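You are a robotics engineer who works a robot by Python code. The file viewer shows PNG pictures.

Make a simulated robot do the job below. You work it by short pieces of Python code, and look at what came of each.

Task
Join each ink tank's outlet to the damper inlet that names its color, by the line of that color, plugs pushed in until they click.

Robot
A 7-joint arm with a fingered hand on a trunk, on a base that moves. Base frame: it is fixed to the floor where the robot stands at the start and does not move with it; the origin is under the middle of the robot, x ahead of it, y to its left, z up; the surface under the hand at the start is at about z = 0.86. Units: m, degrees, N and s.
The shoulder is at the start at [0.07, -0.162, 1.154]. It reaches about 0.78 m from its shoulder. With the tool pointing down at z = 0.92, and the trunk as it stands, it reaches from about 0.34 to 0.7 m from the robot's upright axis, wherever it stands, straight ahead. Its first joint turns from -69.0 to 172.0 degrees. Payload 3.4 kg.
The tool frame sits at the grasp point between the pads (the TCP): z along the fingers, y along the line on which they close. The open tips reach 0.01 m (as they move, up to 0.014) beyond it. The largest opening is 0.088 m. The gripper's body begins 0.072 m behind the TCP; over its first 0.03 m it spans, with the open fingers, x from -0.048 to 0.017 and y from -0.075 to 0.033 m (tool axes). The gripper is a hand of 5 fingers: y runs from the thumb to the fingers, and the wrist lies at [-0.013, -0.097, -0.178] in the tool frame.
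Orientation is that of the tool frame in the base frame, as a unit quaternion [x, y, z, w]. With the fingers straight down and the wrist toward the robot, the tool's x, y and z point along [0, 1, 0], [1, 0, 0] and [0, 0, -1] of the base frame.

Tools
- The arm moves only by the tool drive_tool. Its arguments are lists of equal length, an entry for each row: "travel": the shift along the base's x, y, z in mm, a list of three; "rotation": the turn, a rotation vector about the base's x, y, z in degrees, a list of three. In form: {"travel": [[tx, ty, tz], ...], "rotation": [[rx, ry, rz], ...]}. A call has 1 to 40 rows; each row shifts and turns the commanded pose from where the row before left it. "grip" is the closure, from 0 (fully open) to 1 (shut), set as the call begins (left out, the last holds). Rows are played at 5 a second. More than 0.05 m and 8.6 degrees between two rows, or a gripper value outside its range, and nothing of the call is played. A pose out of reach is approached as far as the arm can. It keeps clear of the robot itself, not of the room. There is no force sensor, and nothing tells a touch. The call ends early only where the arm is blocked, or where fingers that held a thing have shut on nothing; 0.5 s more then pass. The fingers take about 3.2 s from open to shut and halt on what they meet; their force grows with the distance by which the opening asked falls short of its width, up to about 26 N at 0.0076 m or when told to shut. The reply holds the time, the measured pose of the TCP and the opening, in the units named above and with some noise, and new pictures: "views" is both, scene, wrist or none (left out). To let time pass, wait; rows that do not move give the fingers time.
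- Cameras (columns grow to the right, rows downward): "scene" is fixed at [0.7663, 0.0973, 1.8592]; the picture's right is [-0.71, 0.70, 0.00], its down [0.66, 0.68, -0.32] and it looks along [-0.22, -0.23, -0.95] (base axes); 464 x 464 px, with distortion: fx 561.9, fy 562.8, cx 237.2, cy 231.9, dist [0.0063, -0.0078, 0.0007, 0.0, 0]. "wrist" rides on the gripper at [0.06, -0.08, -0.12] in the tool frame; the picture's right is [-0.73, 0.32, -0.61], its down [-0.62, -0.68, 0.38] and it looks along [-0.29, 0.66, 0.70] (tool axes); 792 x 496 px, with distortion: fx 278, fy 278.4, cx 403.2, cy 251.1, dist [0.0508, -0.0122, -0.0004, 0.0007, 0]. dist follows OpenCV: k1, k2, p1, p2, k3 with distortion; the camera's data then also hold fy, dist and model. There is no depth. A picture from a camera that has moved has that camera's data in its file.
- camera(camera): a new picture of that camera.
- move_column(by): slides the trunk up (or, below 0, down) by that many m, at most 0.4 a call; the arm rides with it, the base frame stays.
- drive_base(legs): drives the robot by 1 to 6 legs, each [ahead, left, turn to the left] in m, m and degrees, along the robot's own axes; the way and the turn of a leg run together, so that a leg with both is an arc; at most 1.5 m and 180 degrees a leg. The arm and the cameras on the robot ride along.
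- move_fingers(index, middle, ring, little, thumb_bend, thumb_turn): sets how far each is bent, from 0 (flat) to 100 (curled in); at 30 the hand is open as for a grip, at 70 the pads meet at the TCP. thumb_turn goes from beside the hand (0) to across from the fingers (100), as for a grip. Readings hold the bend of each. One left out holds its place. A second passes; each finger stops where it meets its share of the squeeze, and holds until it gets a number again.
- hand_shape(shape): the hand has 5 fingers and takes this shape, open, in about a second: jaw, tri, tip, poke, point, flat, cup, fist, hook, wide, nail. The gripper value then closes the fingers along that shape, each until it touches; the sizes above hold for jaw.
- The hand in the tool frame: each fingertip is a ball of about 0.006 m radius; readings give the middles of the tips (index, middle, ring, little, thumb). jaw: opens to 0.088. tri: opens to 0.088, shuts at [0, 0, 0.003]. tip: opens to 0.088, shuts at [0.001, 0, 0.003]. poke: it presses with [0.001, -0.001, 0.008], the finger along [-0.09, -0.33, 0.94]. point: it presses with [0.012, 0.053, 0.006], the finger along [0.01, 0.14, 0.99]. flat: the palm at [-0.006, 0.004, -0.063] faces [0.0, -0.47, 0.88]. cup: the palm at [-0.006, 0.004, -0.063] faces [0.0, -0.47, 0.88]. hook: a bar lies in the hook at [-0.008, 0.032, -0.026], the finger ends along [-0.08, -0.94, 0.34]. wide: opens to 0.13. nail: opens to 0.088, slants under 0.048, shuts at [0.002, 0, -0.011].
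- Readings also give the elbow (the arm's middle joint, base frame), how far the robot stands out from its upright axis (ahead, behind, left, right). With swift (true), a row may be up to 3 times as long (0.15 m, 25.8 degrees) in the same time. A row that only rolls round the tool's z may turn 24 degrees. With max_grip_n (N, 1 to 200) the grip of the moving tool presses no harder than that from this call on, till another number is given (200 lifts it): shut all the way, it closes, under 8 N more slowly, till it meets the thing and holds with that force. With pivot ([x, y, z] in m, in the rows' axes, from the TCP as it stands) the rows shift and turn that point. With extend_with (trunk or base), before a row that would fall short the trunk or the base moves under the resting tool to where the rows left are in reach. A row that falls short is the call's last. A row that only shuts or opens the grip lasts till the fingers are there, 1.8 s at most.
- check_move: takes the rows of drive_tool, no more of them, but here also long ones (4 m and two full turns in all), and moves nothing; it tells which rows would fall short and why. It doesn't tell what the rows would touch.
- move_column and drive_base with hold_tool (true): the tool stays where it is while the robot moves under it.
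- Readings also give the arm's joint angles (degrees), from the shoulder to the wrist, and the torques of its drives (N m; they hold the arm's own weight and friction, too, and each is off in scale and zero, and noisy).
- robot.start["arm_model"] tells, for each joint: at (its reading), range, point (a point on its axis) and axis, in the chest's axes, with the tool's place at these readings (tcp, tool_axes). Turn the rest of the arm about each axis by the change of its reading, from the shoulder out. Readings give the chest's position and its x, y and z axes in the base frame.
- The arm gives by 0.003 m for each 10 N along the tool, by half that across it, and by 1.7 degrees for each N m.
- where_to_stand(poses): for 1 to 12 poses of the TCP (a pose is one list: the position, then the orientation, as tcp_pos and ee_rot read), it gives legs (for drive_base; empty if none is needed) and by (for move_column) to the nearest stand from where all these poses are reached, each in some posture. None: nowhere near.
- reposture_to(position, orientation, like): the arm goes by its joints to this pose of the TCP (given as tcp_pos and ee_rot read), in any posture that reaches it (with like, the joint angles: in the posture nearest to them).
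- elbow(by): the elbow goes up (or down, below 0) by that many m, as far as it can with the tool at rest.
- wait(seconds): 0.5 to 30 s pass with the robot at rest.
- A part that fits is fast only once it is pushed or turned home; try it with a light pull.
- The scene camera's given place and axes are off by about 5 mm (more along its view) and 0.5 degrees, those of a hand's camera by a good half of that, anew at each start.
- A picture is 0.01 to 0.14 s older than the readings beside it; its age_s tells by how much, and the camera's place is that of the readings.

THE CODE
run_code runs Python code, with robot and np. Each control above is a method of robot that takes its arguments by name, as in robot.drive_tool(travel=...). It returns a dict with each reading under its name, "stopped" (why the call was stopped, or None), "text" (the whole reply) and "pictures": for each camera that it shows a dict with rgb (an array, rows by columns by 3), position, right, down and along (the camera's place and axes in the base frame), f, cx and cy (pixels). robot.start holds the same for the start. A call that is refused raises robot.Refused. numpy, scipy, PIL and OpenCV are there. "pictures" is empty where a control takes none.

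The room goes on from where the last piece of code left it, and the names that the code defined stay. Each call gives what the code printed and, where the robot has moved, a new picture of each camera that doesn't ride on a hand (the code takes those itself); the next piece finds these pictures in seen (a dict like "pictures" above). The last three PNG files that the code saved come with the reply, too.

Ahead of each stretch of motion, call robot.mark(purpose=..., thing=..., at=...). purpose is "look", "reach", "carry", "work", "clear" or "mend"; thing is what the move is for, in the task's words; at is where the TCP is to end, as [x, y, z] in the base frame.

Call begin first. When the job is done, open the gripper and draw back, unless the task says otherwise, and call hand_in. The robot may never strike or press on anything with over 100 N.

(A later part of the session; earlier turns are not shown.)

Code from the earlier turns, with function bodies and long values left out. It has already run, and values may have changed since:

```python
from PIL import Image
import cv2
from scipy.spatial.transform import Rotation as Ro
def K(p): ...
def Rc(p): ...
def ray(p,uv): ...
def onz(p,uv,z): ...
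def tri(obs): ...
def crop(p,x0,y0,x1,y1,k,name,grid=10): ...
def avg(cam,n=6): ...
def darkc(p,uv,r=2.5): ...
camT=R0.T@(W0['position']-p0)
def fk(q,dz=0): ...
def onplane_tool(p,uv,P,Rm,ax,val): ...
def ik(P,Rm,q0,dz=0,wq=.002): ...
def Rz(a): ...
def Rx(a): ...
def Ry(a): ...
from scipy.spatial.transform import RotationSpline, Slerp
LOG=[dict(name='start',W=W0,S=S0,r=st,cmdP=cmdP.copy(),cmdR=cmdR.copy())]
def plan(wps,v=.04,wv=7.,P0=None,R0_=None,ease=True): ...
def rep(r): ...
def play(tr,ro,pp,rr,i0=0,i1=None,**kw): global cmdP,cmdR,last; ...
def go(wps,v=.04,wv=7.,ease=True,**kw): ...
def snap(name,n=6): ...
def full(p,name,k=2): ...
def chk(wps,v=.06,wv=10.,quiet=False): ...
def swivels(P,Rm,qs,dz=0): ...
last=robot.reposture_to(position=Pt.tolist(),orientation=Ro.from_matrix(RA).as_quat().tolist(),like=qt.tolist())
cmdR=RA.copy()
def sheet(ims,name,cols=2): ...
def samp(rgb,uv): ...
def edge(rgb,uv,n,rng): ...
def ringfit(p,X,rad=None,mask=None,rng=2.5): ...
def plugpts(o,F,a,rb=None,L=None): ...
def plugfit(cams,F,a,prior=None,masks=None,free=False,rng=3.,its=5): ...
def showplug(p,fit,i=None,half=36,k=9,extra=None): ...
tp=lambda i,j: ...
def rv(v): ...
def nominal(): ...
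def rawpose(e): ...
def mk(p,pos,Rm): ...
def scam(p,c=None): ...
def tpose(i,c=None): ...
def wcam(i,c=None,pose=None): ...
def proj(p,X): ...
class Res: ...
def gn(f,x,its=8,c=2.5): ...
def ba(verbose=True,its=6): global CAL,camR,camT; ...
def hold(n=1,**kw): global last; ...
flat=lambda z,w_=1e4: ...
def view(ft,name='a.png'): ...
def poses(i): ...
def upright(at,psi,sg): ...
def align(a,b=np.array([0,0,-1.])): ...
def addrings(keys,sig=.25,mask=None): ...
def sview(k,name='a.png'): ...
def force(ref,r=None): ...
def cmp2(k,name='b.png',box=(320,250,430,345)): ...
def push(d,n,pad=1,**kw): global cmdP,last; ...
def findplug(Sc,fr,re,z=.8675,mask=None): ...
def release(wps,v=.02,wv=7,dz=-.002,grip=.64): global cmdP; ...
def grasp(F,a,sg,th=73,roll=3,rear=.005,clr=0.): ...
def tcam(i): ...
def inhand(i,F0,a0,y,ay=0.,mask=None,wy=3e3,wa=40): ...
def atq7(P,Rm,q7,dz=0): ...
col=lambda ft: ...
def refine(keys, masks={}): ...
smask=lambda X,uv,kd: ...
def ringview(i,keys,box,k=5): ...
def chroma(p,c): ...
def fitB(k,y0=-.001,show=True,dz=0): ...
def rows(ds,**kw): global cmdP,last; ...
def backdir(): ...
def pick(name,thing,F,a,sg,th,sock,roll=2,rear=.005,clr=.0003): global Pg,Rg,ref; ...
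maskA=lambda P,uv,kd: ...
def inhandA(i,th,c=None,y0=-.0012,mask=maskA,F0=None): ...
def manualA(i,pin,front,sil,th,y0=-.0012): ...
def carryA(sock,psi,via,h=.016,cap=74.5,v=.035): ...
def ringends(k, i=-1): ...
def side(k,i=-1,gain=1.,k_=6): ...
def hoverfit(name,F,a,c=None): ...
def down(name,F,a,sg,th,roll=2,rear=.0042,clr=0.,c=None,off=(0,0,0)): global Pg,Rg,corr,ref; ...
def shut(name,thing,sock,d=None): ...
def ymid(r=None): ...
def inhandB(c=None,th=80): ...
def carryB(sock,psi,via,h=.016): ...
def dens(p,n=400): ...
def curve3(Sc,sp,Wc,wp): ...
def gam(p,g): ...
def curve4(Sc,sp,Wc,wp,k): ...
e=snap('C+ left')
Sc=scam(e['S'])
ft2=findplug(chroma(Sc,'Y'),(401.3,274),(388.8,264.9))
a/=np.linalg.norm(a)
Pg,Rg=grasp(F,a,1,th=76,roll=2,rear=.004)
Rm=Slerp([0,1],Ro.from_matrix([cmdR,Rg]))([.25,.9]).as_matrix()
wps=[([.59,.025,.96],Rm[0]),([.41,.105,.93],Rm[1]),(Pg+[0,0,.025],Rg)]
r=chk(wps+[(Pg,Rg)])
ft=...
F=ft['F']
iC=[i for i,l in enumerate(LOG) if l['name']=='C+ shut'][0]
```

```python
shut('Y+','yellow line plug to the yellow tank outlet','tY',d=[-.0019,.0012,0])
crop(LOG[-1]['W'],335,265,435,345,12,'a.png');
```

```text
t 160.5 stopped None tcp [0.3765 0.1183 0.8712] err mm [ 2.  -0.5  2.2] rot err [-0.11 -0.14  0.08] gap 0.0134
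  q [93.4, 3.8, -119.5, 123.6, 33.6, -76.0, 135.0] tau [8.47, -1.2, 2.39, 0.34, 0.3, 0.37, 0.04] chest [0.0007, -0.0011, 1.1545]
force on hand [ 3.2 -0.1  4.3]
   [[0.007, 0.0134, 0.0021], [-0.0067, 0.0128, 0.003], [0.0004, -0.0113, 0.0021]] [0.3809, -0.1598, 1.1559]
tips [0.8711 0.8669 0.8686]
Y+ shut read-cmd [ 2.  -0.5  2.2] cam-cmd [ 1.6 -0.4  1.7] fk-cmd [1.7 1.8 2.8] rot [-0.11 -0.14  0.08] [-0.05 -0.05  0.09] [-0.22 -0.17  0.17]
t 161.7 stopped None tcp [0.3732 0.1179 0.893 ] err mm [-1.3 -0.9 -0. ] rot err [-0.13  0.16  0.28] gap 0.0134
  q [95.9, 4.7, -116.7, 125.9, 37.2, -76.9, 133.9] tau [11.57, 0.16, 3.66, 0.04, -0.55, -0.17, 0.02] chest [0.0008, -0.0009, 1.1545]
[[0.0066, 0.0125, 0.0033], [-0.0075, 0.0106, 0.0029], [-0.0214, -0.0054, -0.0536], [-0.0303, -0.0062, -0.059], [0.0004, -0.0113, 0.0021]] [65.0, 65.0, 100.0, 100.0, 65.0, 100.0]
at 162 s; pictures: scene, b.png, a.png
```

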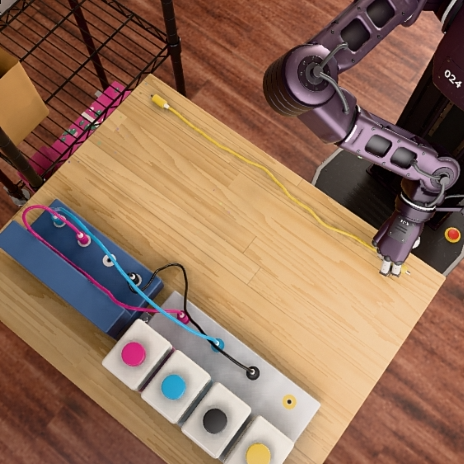

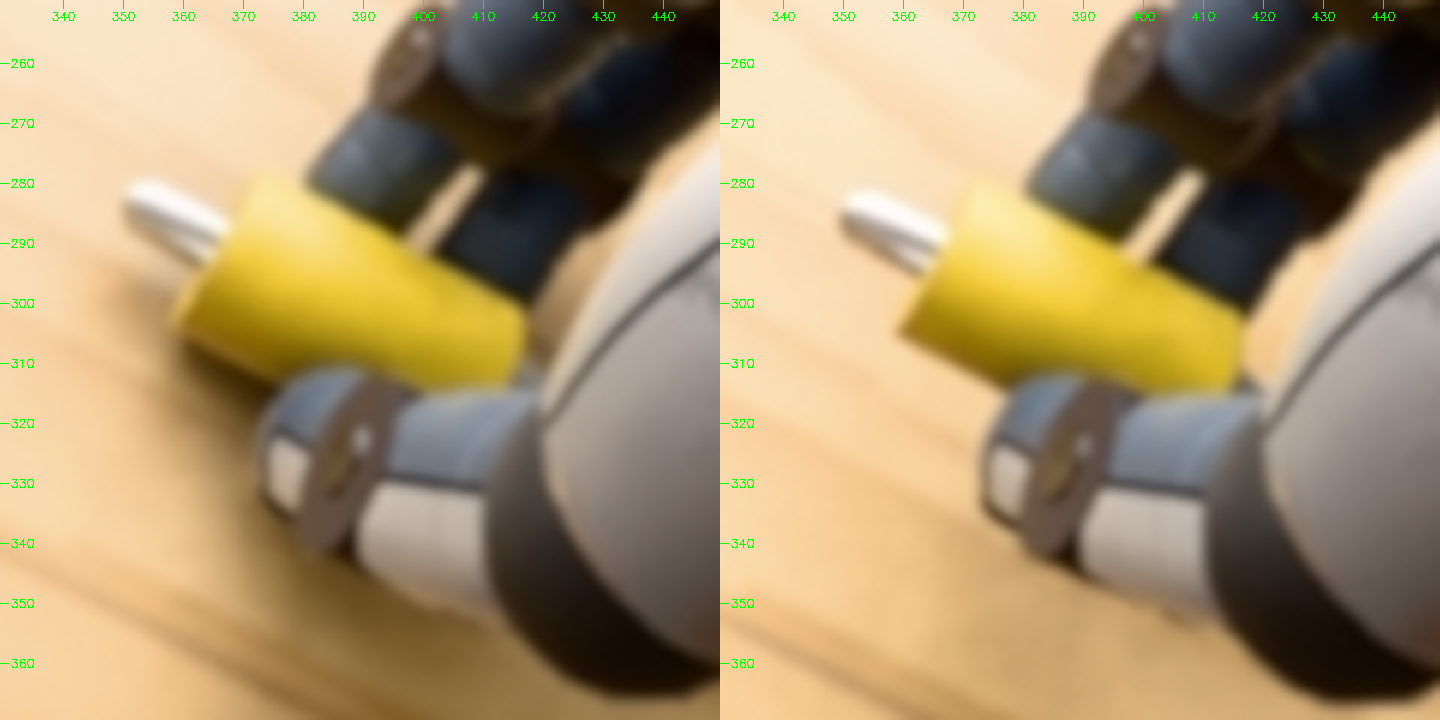

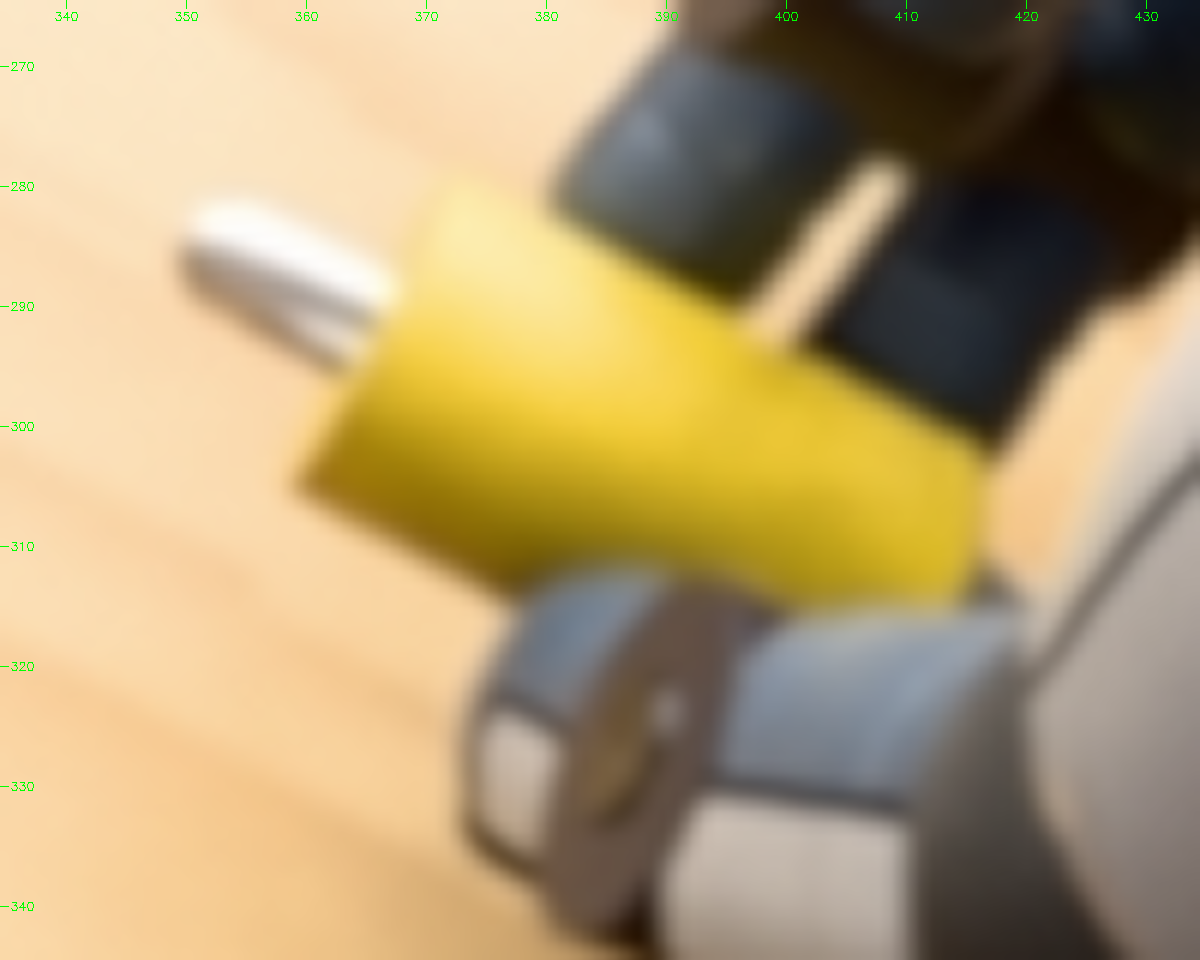

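```python
Ft,at=manualA(-1,(353.4,285.6),(365.6,291.8),[(396,290.8),(416,301.6)],75,y0=-.0005)
wps=carryA('tY',80,[([.435,.122,.935],.22),([.625,.146,.958],.9)])
if wps:
    go(wps,v=.03,wv=7);print(last['elbow'],last['fingertips'])
    e=snap('Y+ hover2');full(e['W'],'b.png');sview('tY');Image.fromarray(ringends('tY')).save('c.png')
```

```text
in hand [ 0.017  -0.0011  0.0053] [ 0.9662 -0.0346  0.2555] [ 0.5  0.1 -0.5 -0.1  0.1 -0.2 -0.   0.1 -0.1]
lens z at bottom 0.8902718347293889
12 every row is in reach
t 165.8 stopped None tcp [0.6831 0.1457 0.9478] err mm [-1.1  1.6  0.6] rot err [-0.12  0.18  0.01] gap 0.0115
  q [84.2, -1.3, -114.6, 64.2, -8.4, -37.7, 36.8] tau [14.92, -0.6, 3.73, -1.14, -0.68, -0.34, 0.05] chest [0.0013, -0.0006, 1.1529]
[0.3746, -0.1294, 1.1104] [[0.0066, 0.0125, 0.0033], [-0.0066, 0.0113, 0.0031], [-0.0209, -0.0039, -0.0552], [-0.0315, -0.0044, -0.0593], [0.0, -0.0114, 0.0024]]
apex-socket mm [-1.6  0.3 15.4] axis [-0.015  0.001 -1.   ] tool-cmd [-0.6  0.6  0.1]
left dir [-0.3397  0.9405  0.    ]
at 169 s; pictures: scene, b.png, a.png, c.png
```

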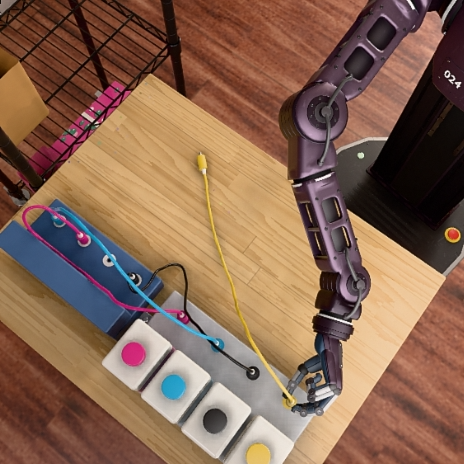

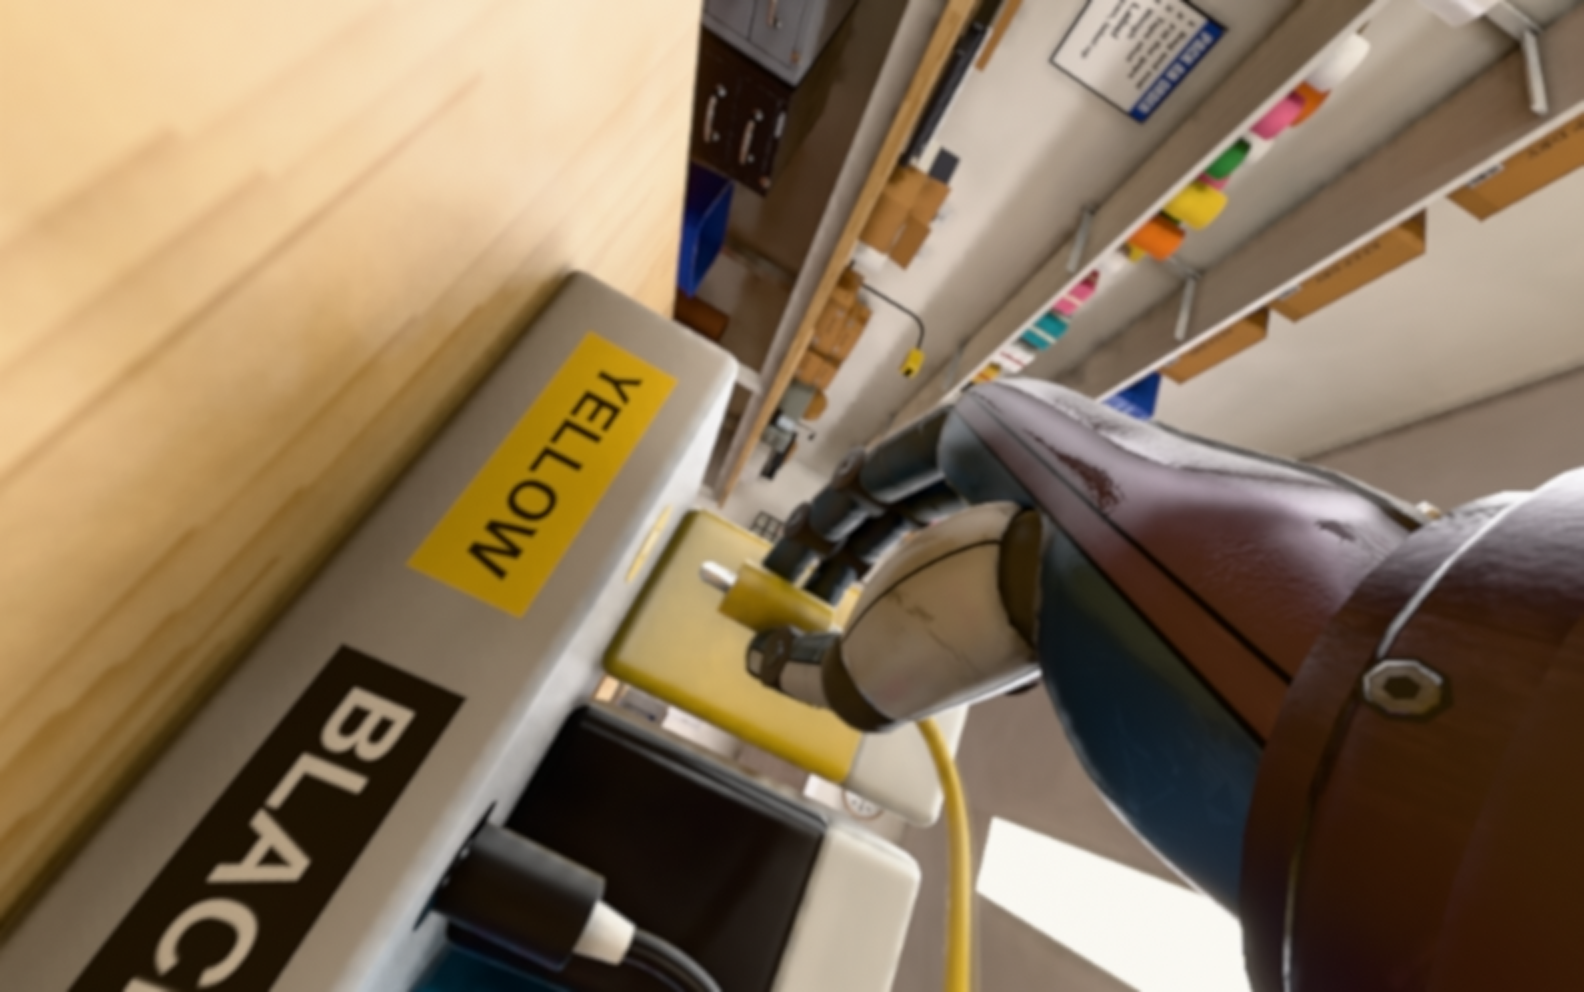

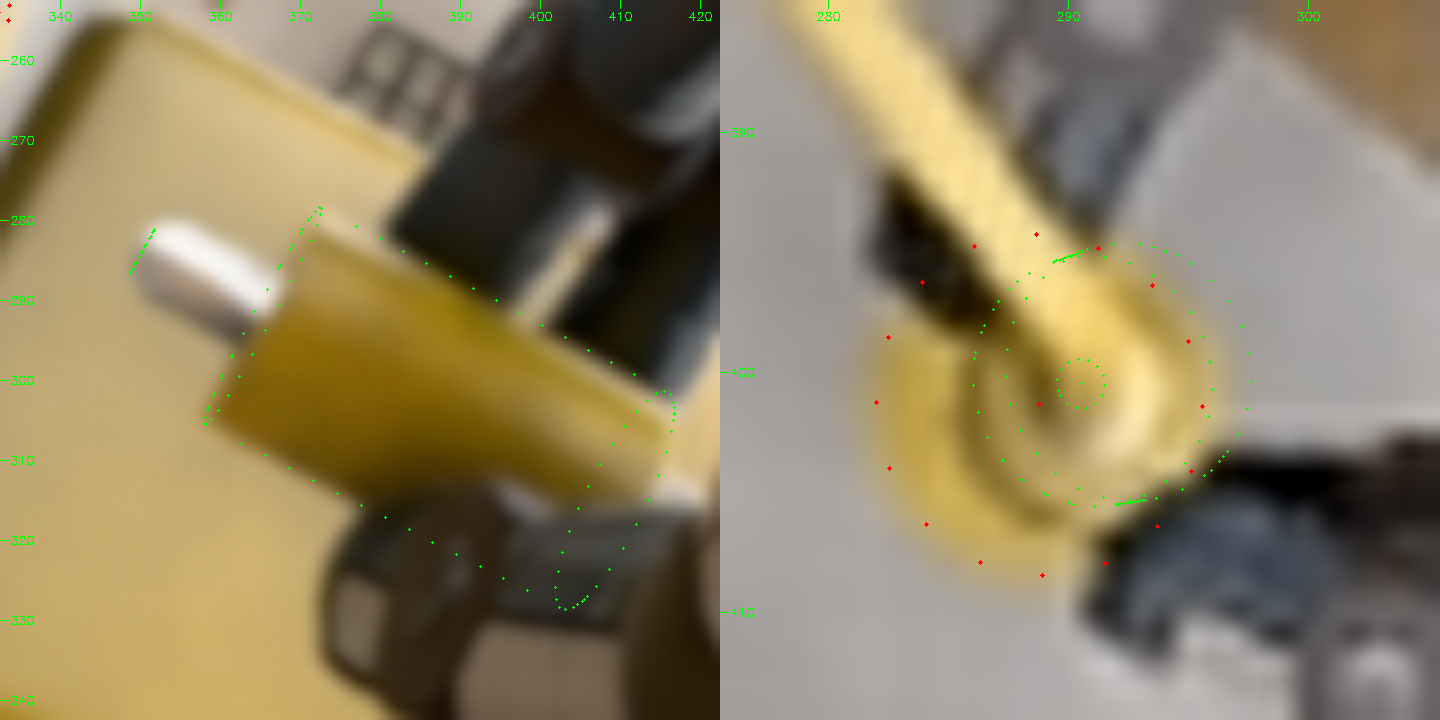

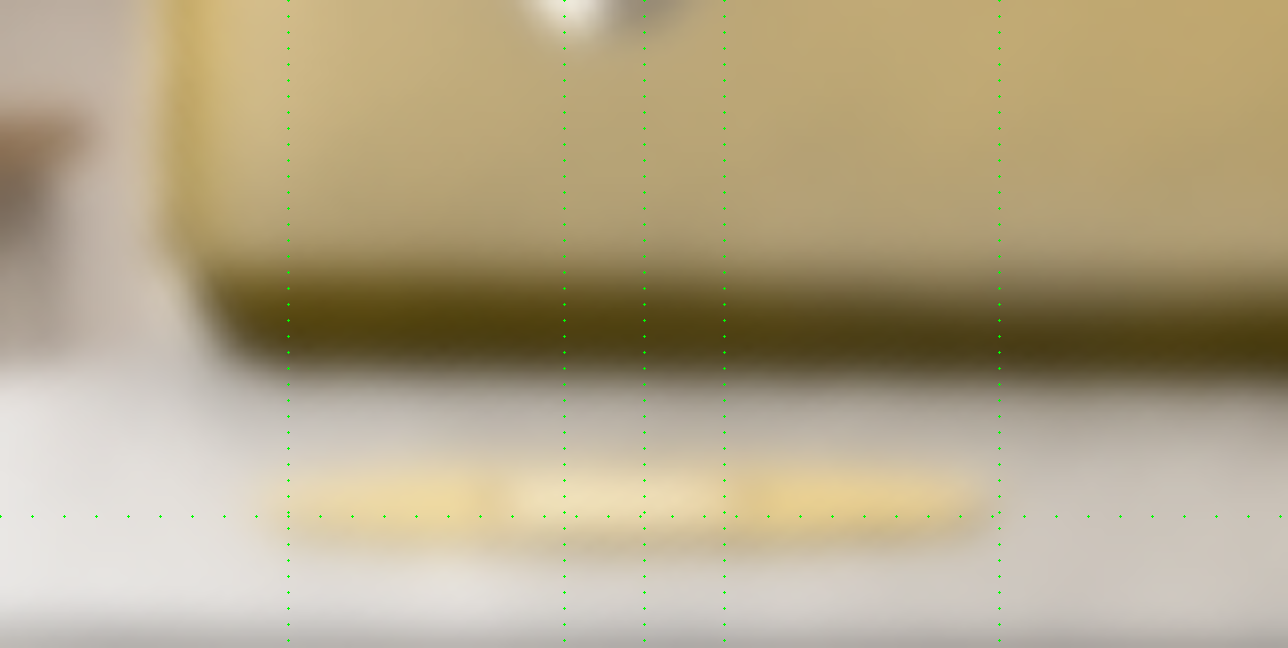

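```python
ref=last
rows([[.1,-.1,-2.7],[.1,-.1,-3.8],[.1,-.1,-3.2],[0,0,-2.2],[0,0,0]])
e=snap('Y+ near');sview('tY');Image.fromarray(ringends('tY')).save('c.png');sheet([side('tK',-2,1.4,4),side('tK',-1,1.4,4)],'b.png')
```

```text
t 174.8 stopped None tcp [0.6833 0.145  0.9354] err mm [-1.2  1.2  0.1] rot err [-0.05  0.18 -0.08] gap 0.0124
  q [80.5, -1.1, -111.1, 62.4, -11.1, -36.9, 34.3] tau [15.65, -0.96, 3.37, -1.06, -0.6, -0.24, 0.04] chest [0.0013, -0.0005, 1.1533]
force on hand [-0.4 -0.5  0.4]
   [[0.0066, 0.0125, 0.0033], [-0.0066, 0.0113, 0.0031], [0.0, -0.0114, 0.0024]] [0.3731, -0.1294, 1.095]
apex-socket mm [-1.4  0.1  3.1] axis [-0.015  0.001 -1.   ] tool-cmd [-0.6  0.7 -0.3]
left dir [-0.3396  0.9406  0.    ]
at 176 s; pictures: scene, a.png, c.png, b.png
```

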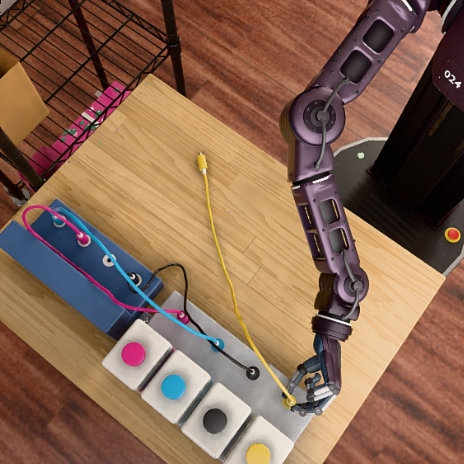

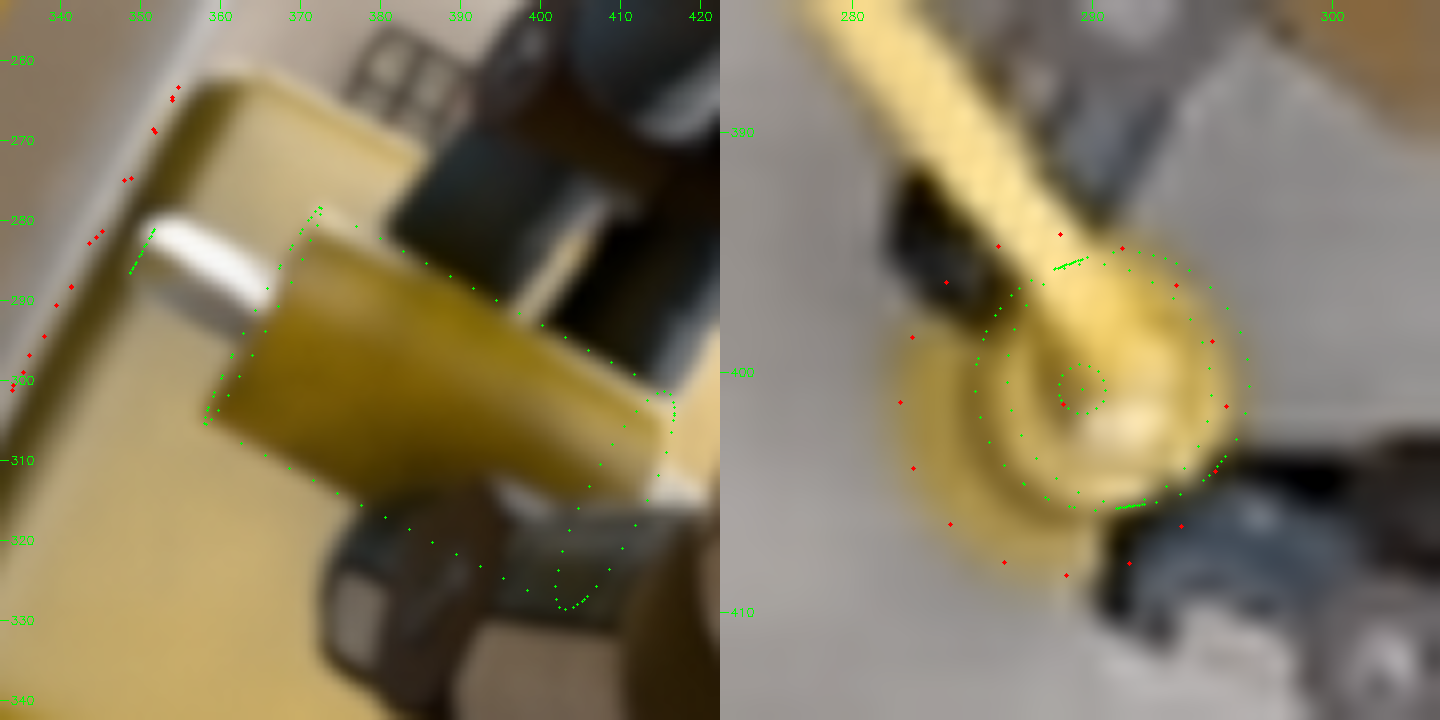

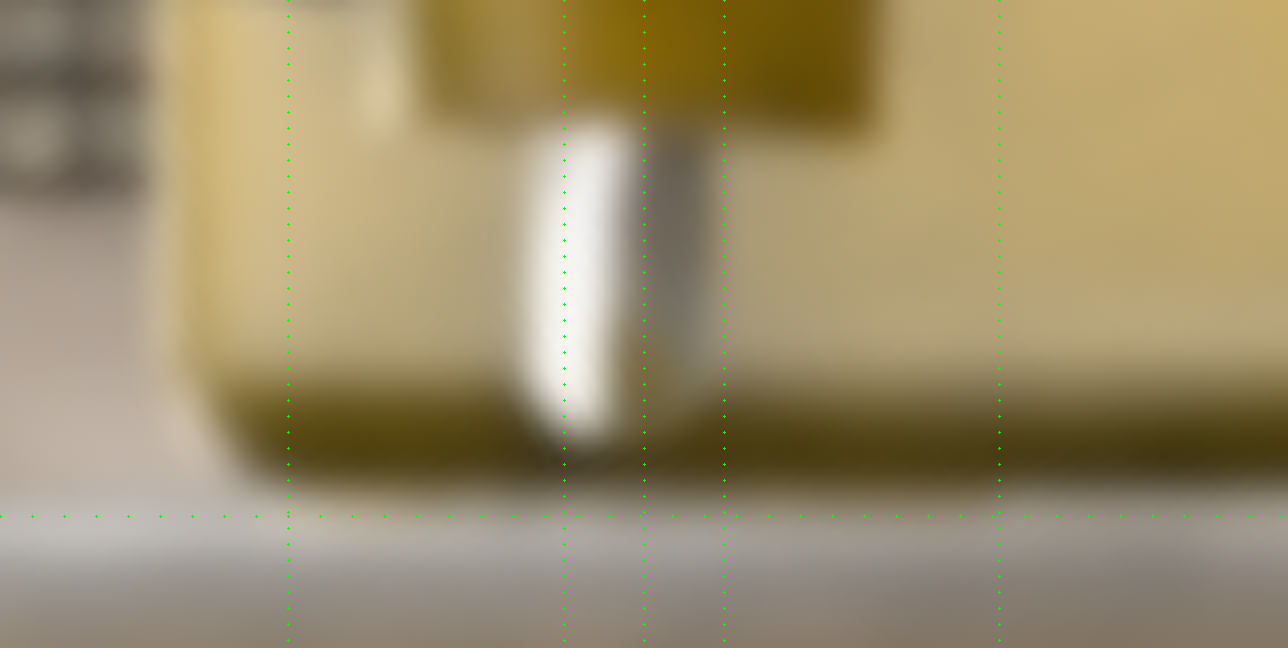

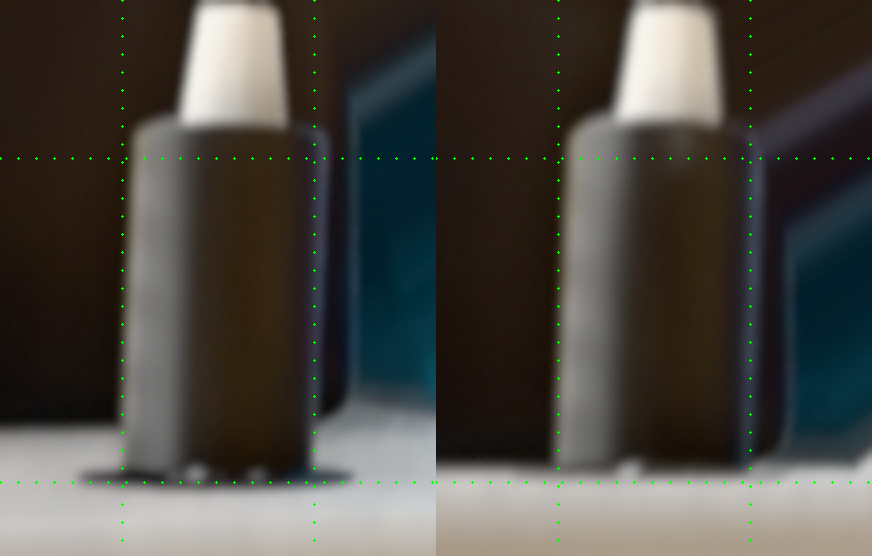

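```python
robot.mark(purpose='work',thing='push yellow plug into the yellow tank outlet',at=[.685,.144,.92])
ref=last
rows([[.6,0,-1.5],[.4,0,-2],[.2,-.1,-2.3],[.2,-.2,-2.4],[0,0,0]])
e=snap('Y+ in');sview('tY');sheet([side('tY',-2,1.2,4),side('tY',-1,1.2,4)],'b.png')
```

```text
t 177.1 stopped None tcp [0.6862 0.1446 0.9302] err mm [0.3 1.1 3.1] rot err [ 0.01 -0.15 -0.02] gap 0.0129
  q [79.5, -1.4, -110.6, 60.5, -12.7, -35.7, 35.0] tau [10.54, -0.84, 2.1, -1.03, 0.45, 0.12, 0.16] chest [0.0003, -0.0006, 1.1537]
force on hand [0.5 0.8 6.5]
   [[0.0065, 0.0111, 0.0037], [-0.0078, 0.0112, 0.0018], [-0.0011, -0.0119, 0.002]] [0.3716, -0.1259, 1.089]
apex-socket mm [ 1.2 -0.3 -1.4] axis [-0.008  0.002 -1.   ] tool-cmd [0.5 0.6 3.4]
at 177 s; pictures: scene, a.png, b.png
```

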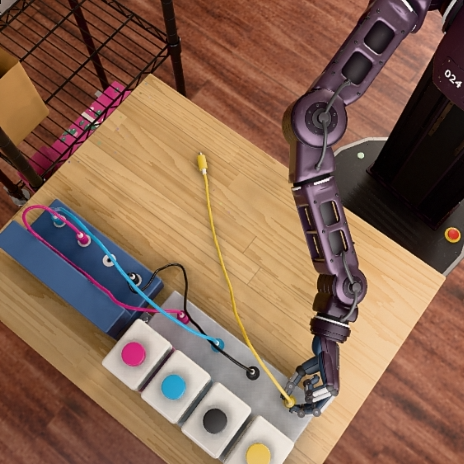

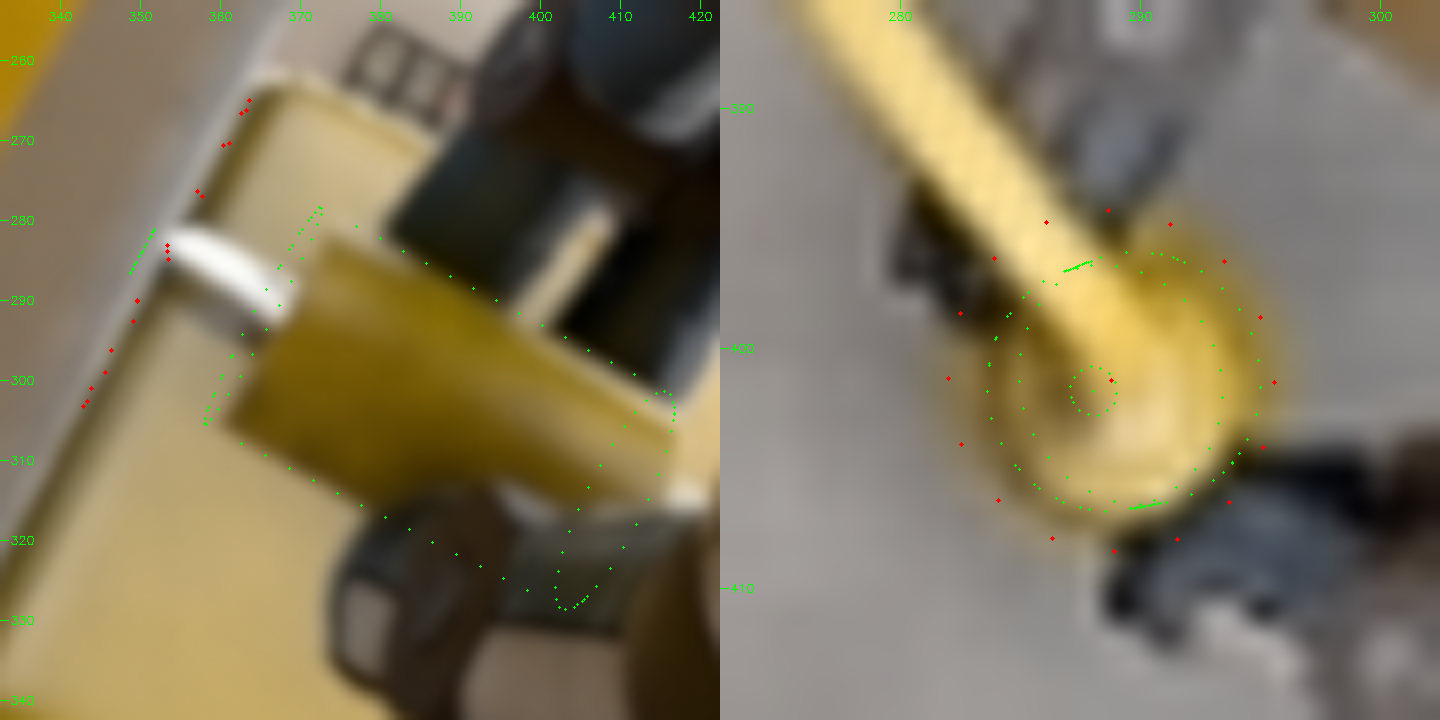

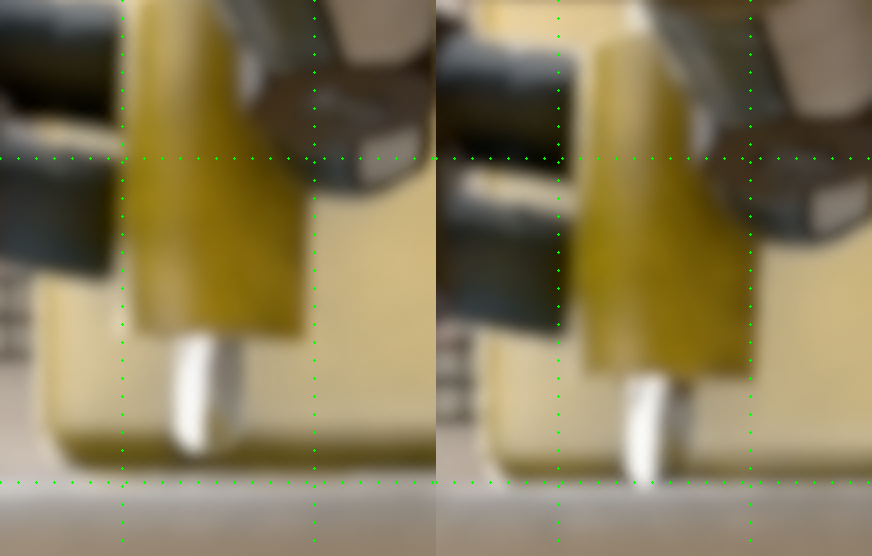

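```python
rows([[-.9,.3,.6],[-.8,.2,0],[0,0,-.8],[0,0,0]])
e=snap('Y+ in2');sview('tY');sheet([side('tY',-2,1.2,4),side('tY',-1,1.2,4)],'b.png')
```

```text
t 178.0 stopped None tcp [0.6855 0.1438 0.9321] err mm [ 1.3 -0.2  5.2] rot err [ 0.01 -0.15 -0.02] gap 0.0121
  q [79.5, -1.2, -110.6, 61.2, -12.7, -36.3, 34.8] tau [10.72, -0.11, 2.3, -0.69, 0.38, 0.14, 0.18] chest [0.0004, -0.0007, 1.1536]
force on hand [1.5 1.4 5.9]
   [[0.0076, 0.0101, 0.0028], [-0.0078, 0.0112, 0.0018], [-0.0011, -0.0119, 0.002]] [0.3727, -0.1283, 1.0881]
apex-socket mm [ 0.1 -0.9 -1.1] axis [-0.009  0.002 -1.   ] tool-cmd [ 1.  -0.5  3.9]
at 178 s; pictures: scene, a.png, b.png
```

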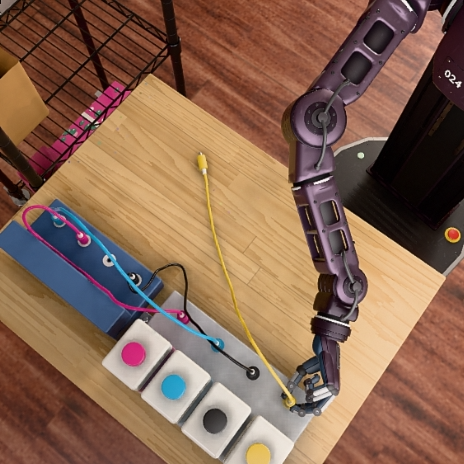

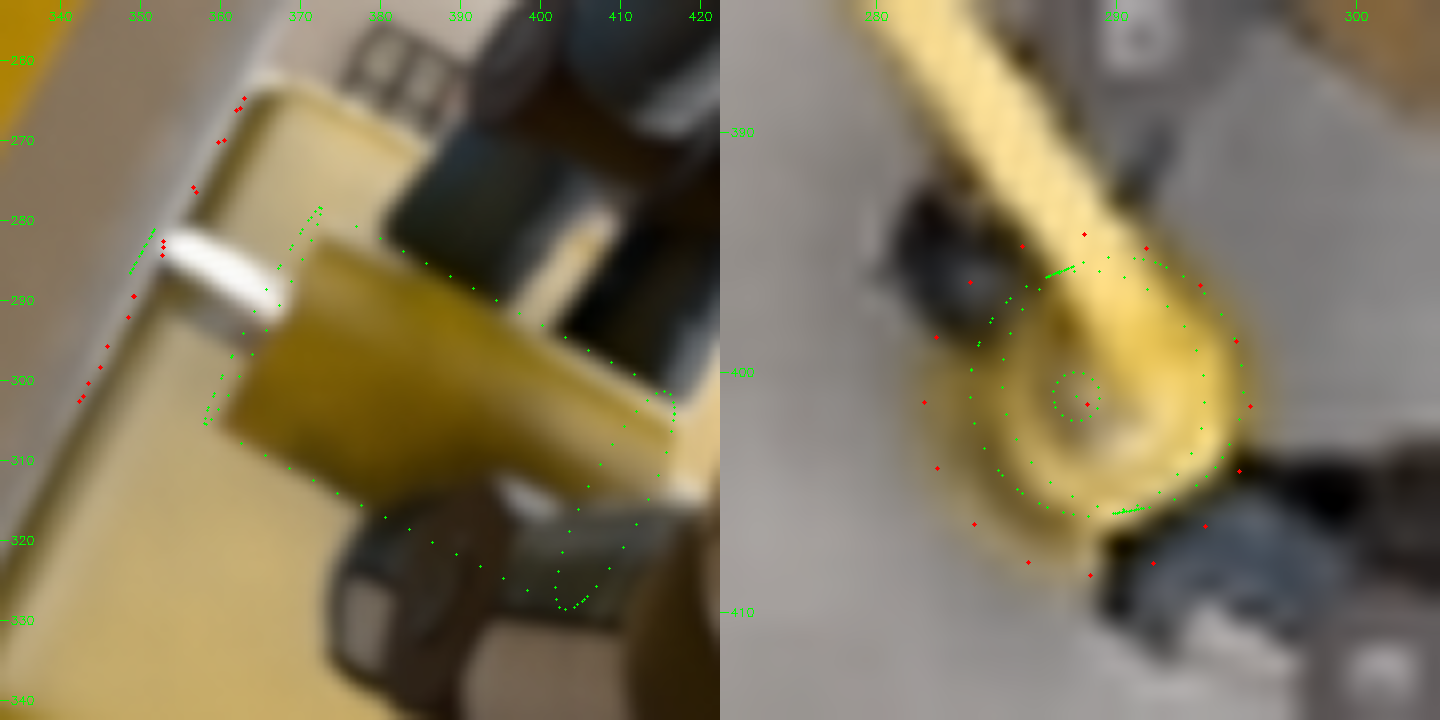

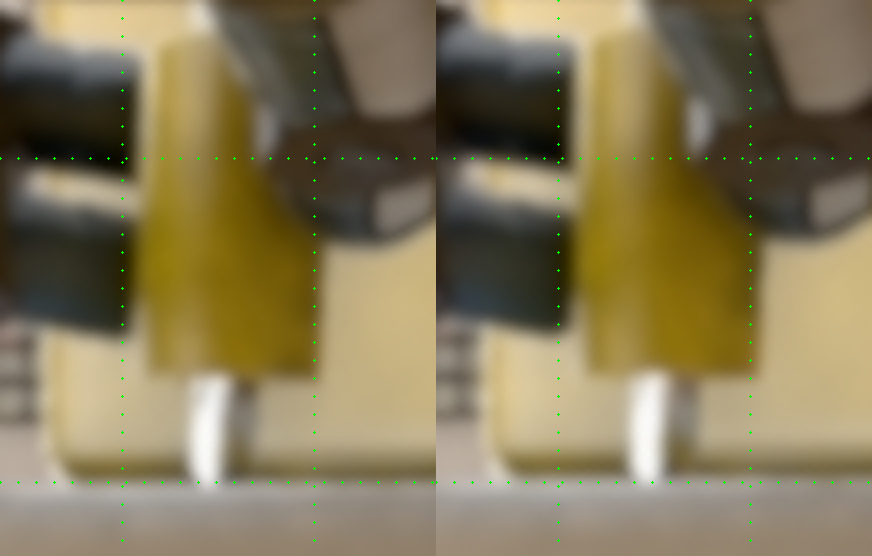

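```python
robot.mark(purpose='mend',thing='centre the yellow pin over the yellow tank outlet',at=[.684,.145,.932])
rows([[-.1,.3,2.4],[-.1,.4,2.2],[0,0,0]])
e=snap('Y+ up');sview('tY');Image.fromarray(ringends('tY')).save('c.png')
```

```text
t 179.1 stopped None tcp [0.6842 0.144  0.9315] err mm [ 0.2 -0.7 -0. ] rot err [-0.15  0.12 -0.16] gap 0.0113
  q [79.9, -1.1, -110.6, 61.6, -11.7, -36.3, 34.2] tau [15.29, -1.93, 3.45, -0.96, -0.51, -0.23, 0.04] chest [0.0021, -0.0013, 1.1539]
force on hand [ 1.  -0.  -0.1]
   [[0.0069, 0.012, 0.0029], [-0.0078, 0.0112, 0.0018], [-0.0005, -0.0122, 0.0035]] [0.3713, -0.1286, 1.091]
apex-socket mm [-0.3 -0.5  0.5] axis [-0.014  0.    -1.   ] tool-cmd [ 1.  -0.8  0.9]
left dir [-0.3444  0.9388  0.    ]
at 179 s; pictures: scene, a.png, c.png
```

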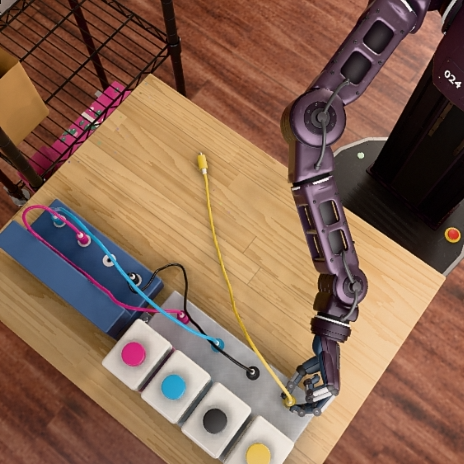

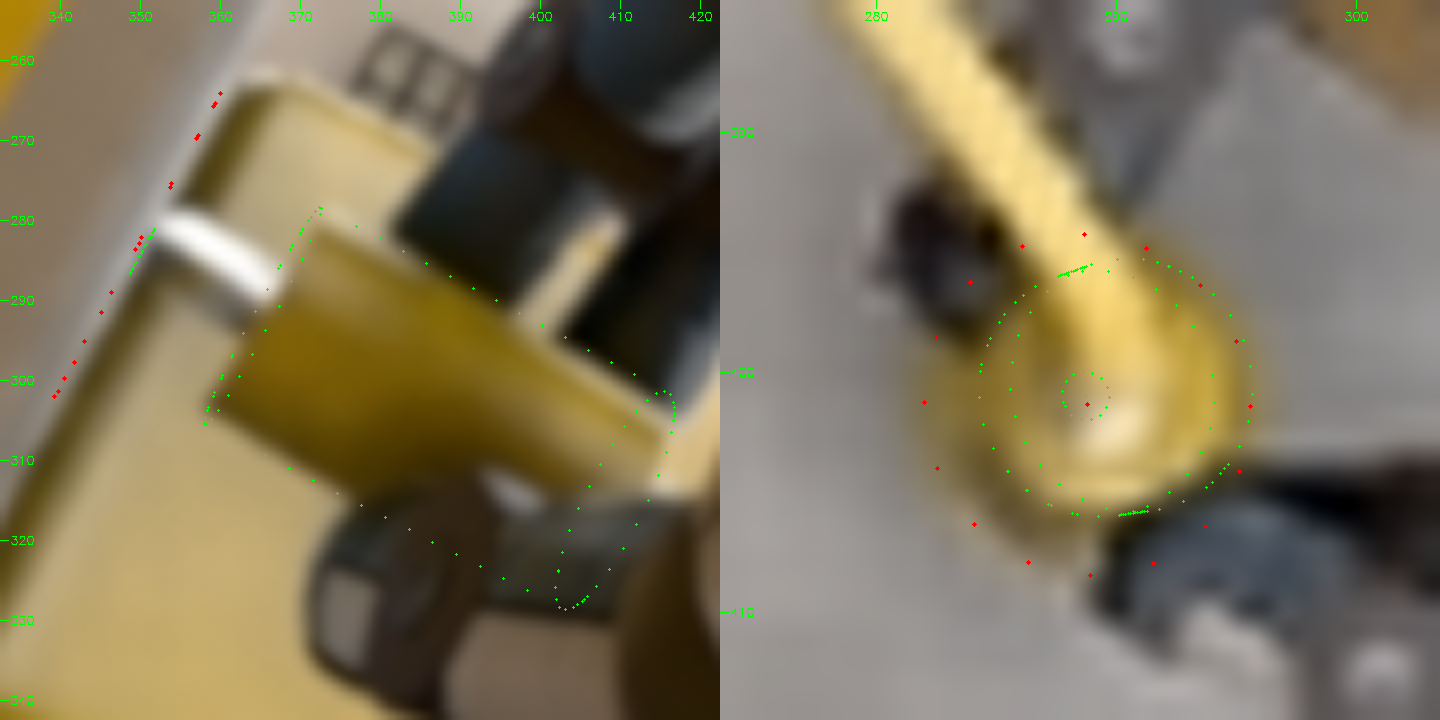

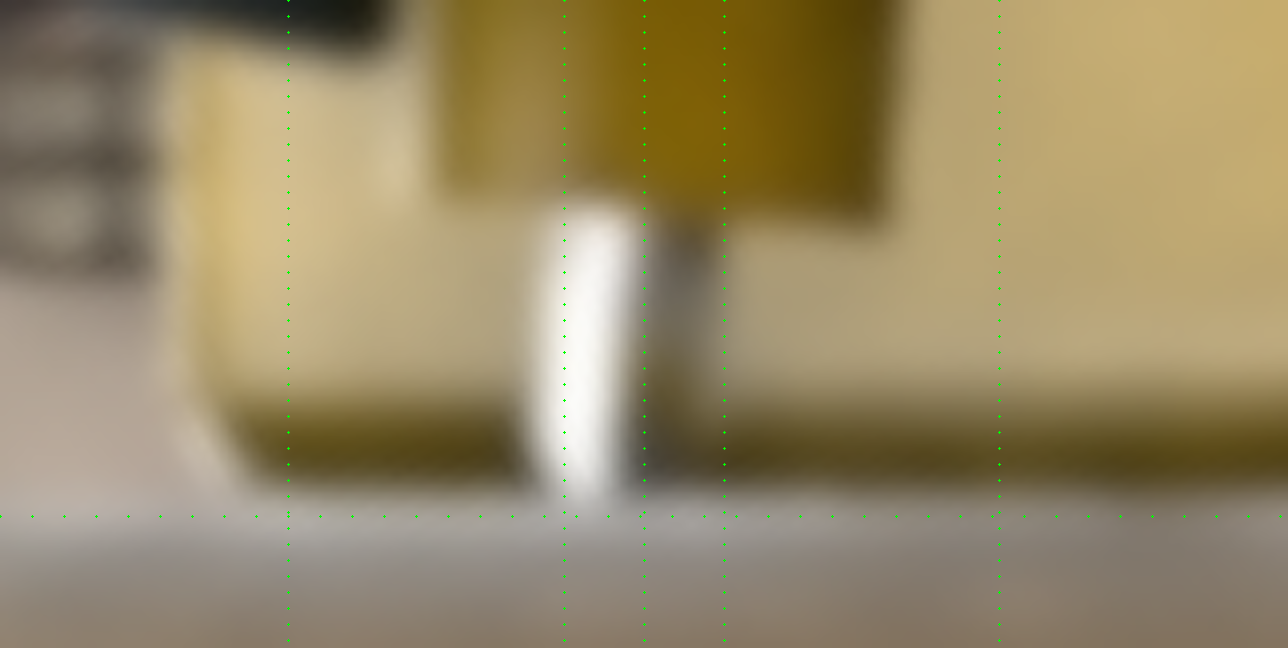

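```python
ids=[i for i,l in enumerate(LOG) if l['name'].startswith('Y+') and l['name'] not in('Y+ hover','Y+ at')]+[i for i,l in enumerate(LOG) if l['name'] in('C+ shut','C+ lift','C+ near')]
d=np.array([np.cos(.47),np.sin(.47)]);n_=np.array([-d[1],d[0]]);o=np.array([365.6,291.8])
ims=[]
for i in ids:
    s=np.linspace(-22,55,232);t=np.linspace(-21,21,127)
    G=o+s[None,:,None]*d+t[:,None,None]*n_
    im=cv2.resize(np.clip(samp(LOG[i]['W']['rgb'],G),0,255).astype(np.uint8),None,fx=2,fy=2,interpolation=cv2.INTER_CUBIC)
    for tt in(-14,0,14):[cv2.circle(im,(x,int((tt*3+63.5)*2)),0,(0,255,0),-1) for x in range(0,im.shape[1],6)]
    cv2.putText(im,LOG[i]['name'],(3,14),0,.5,(255,0,0),1);ims.append(im)
sheet(ims,'a.png',3)
ims=[]
for i in ids[2:7]:
    c=crop(LOG[i]['S'],276,388,302,414,16,None).astype(float);c=np.clip((c-90)*1.7,0,255).astype(np.uint8);ims.append(c)
ims.append(np.clip((crop(LOG[ids[1]]['S'],276,388,302,414,16,None).astype(float)-90)*1.7,0,255).astype(np.uint8))
sheet(ims,'b.png',3)
```

```text
at 179 s; pictures: a.png, b.png
```

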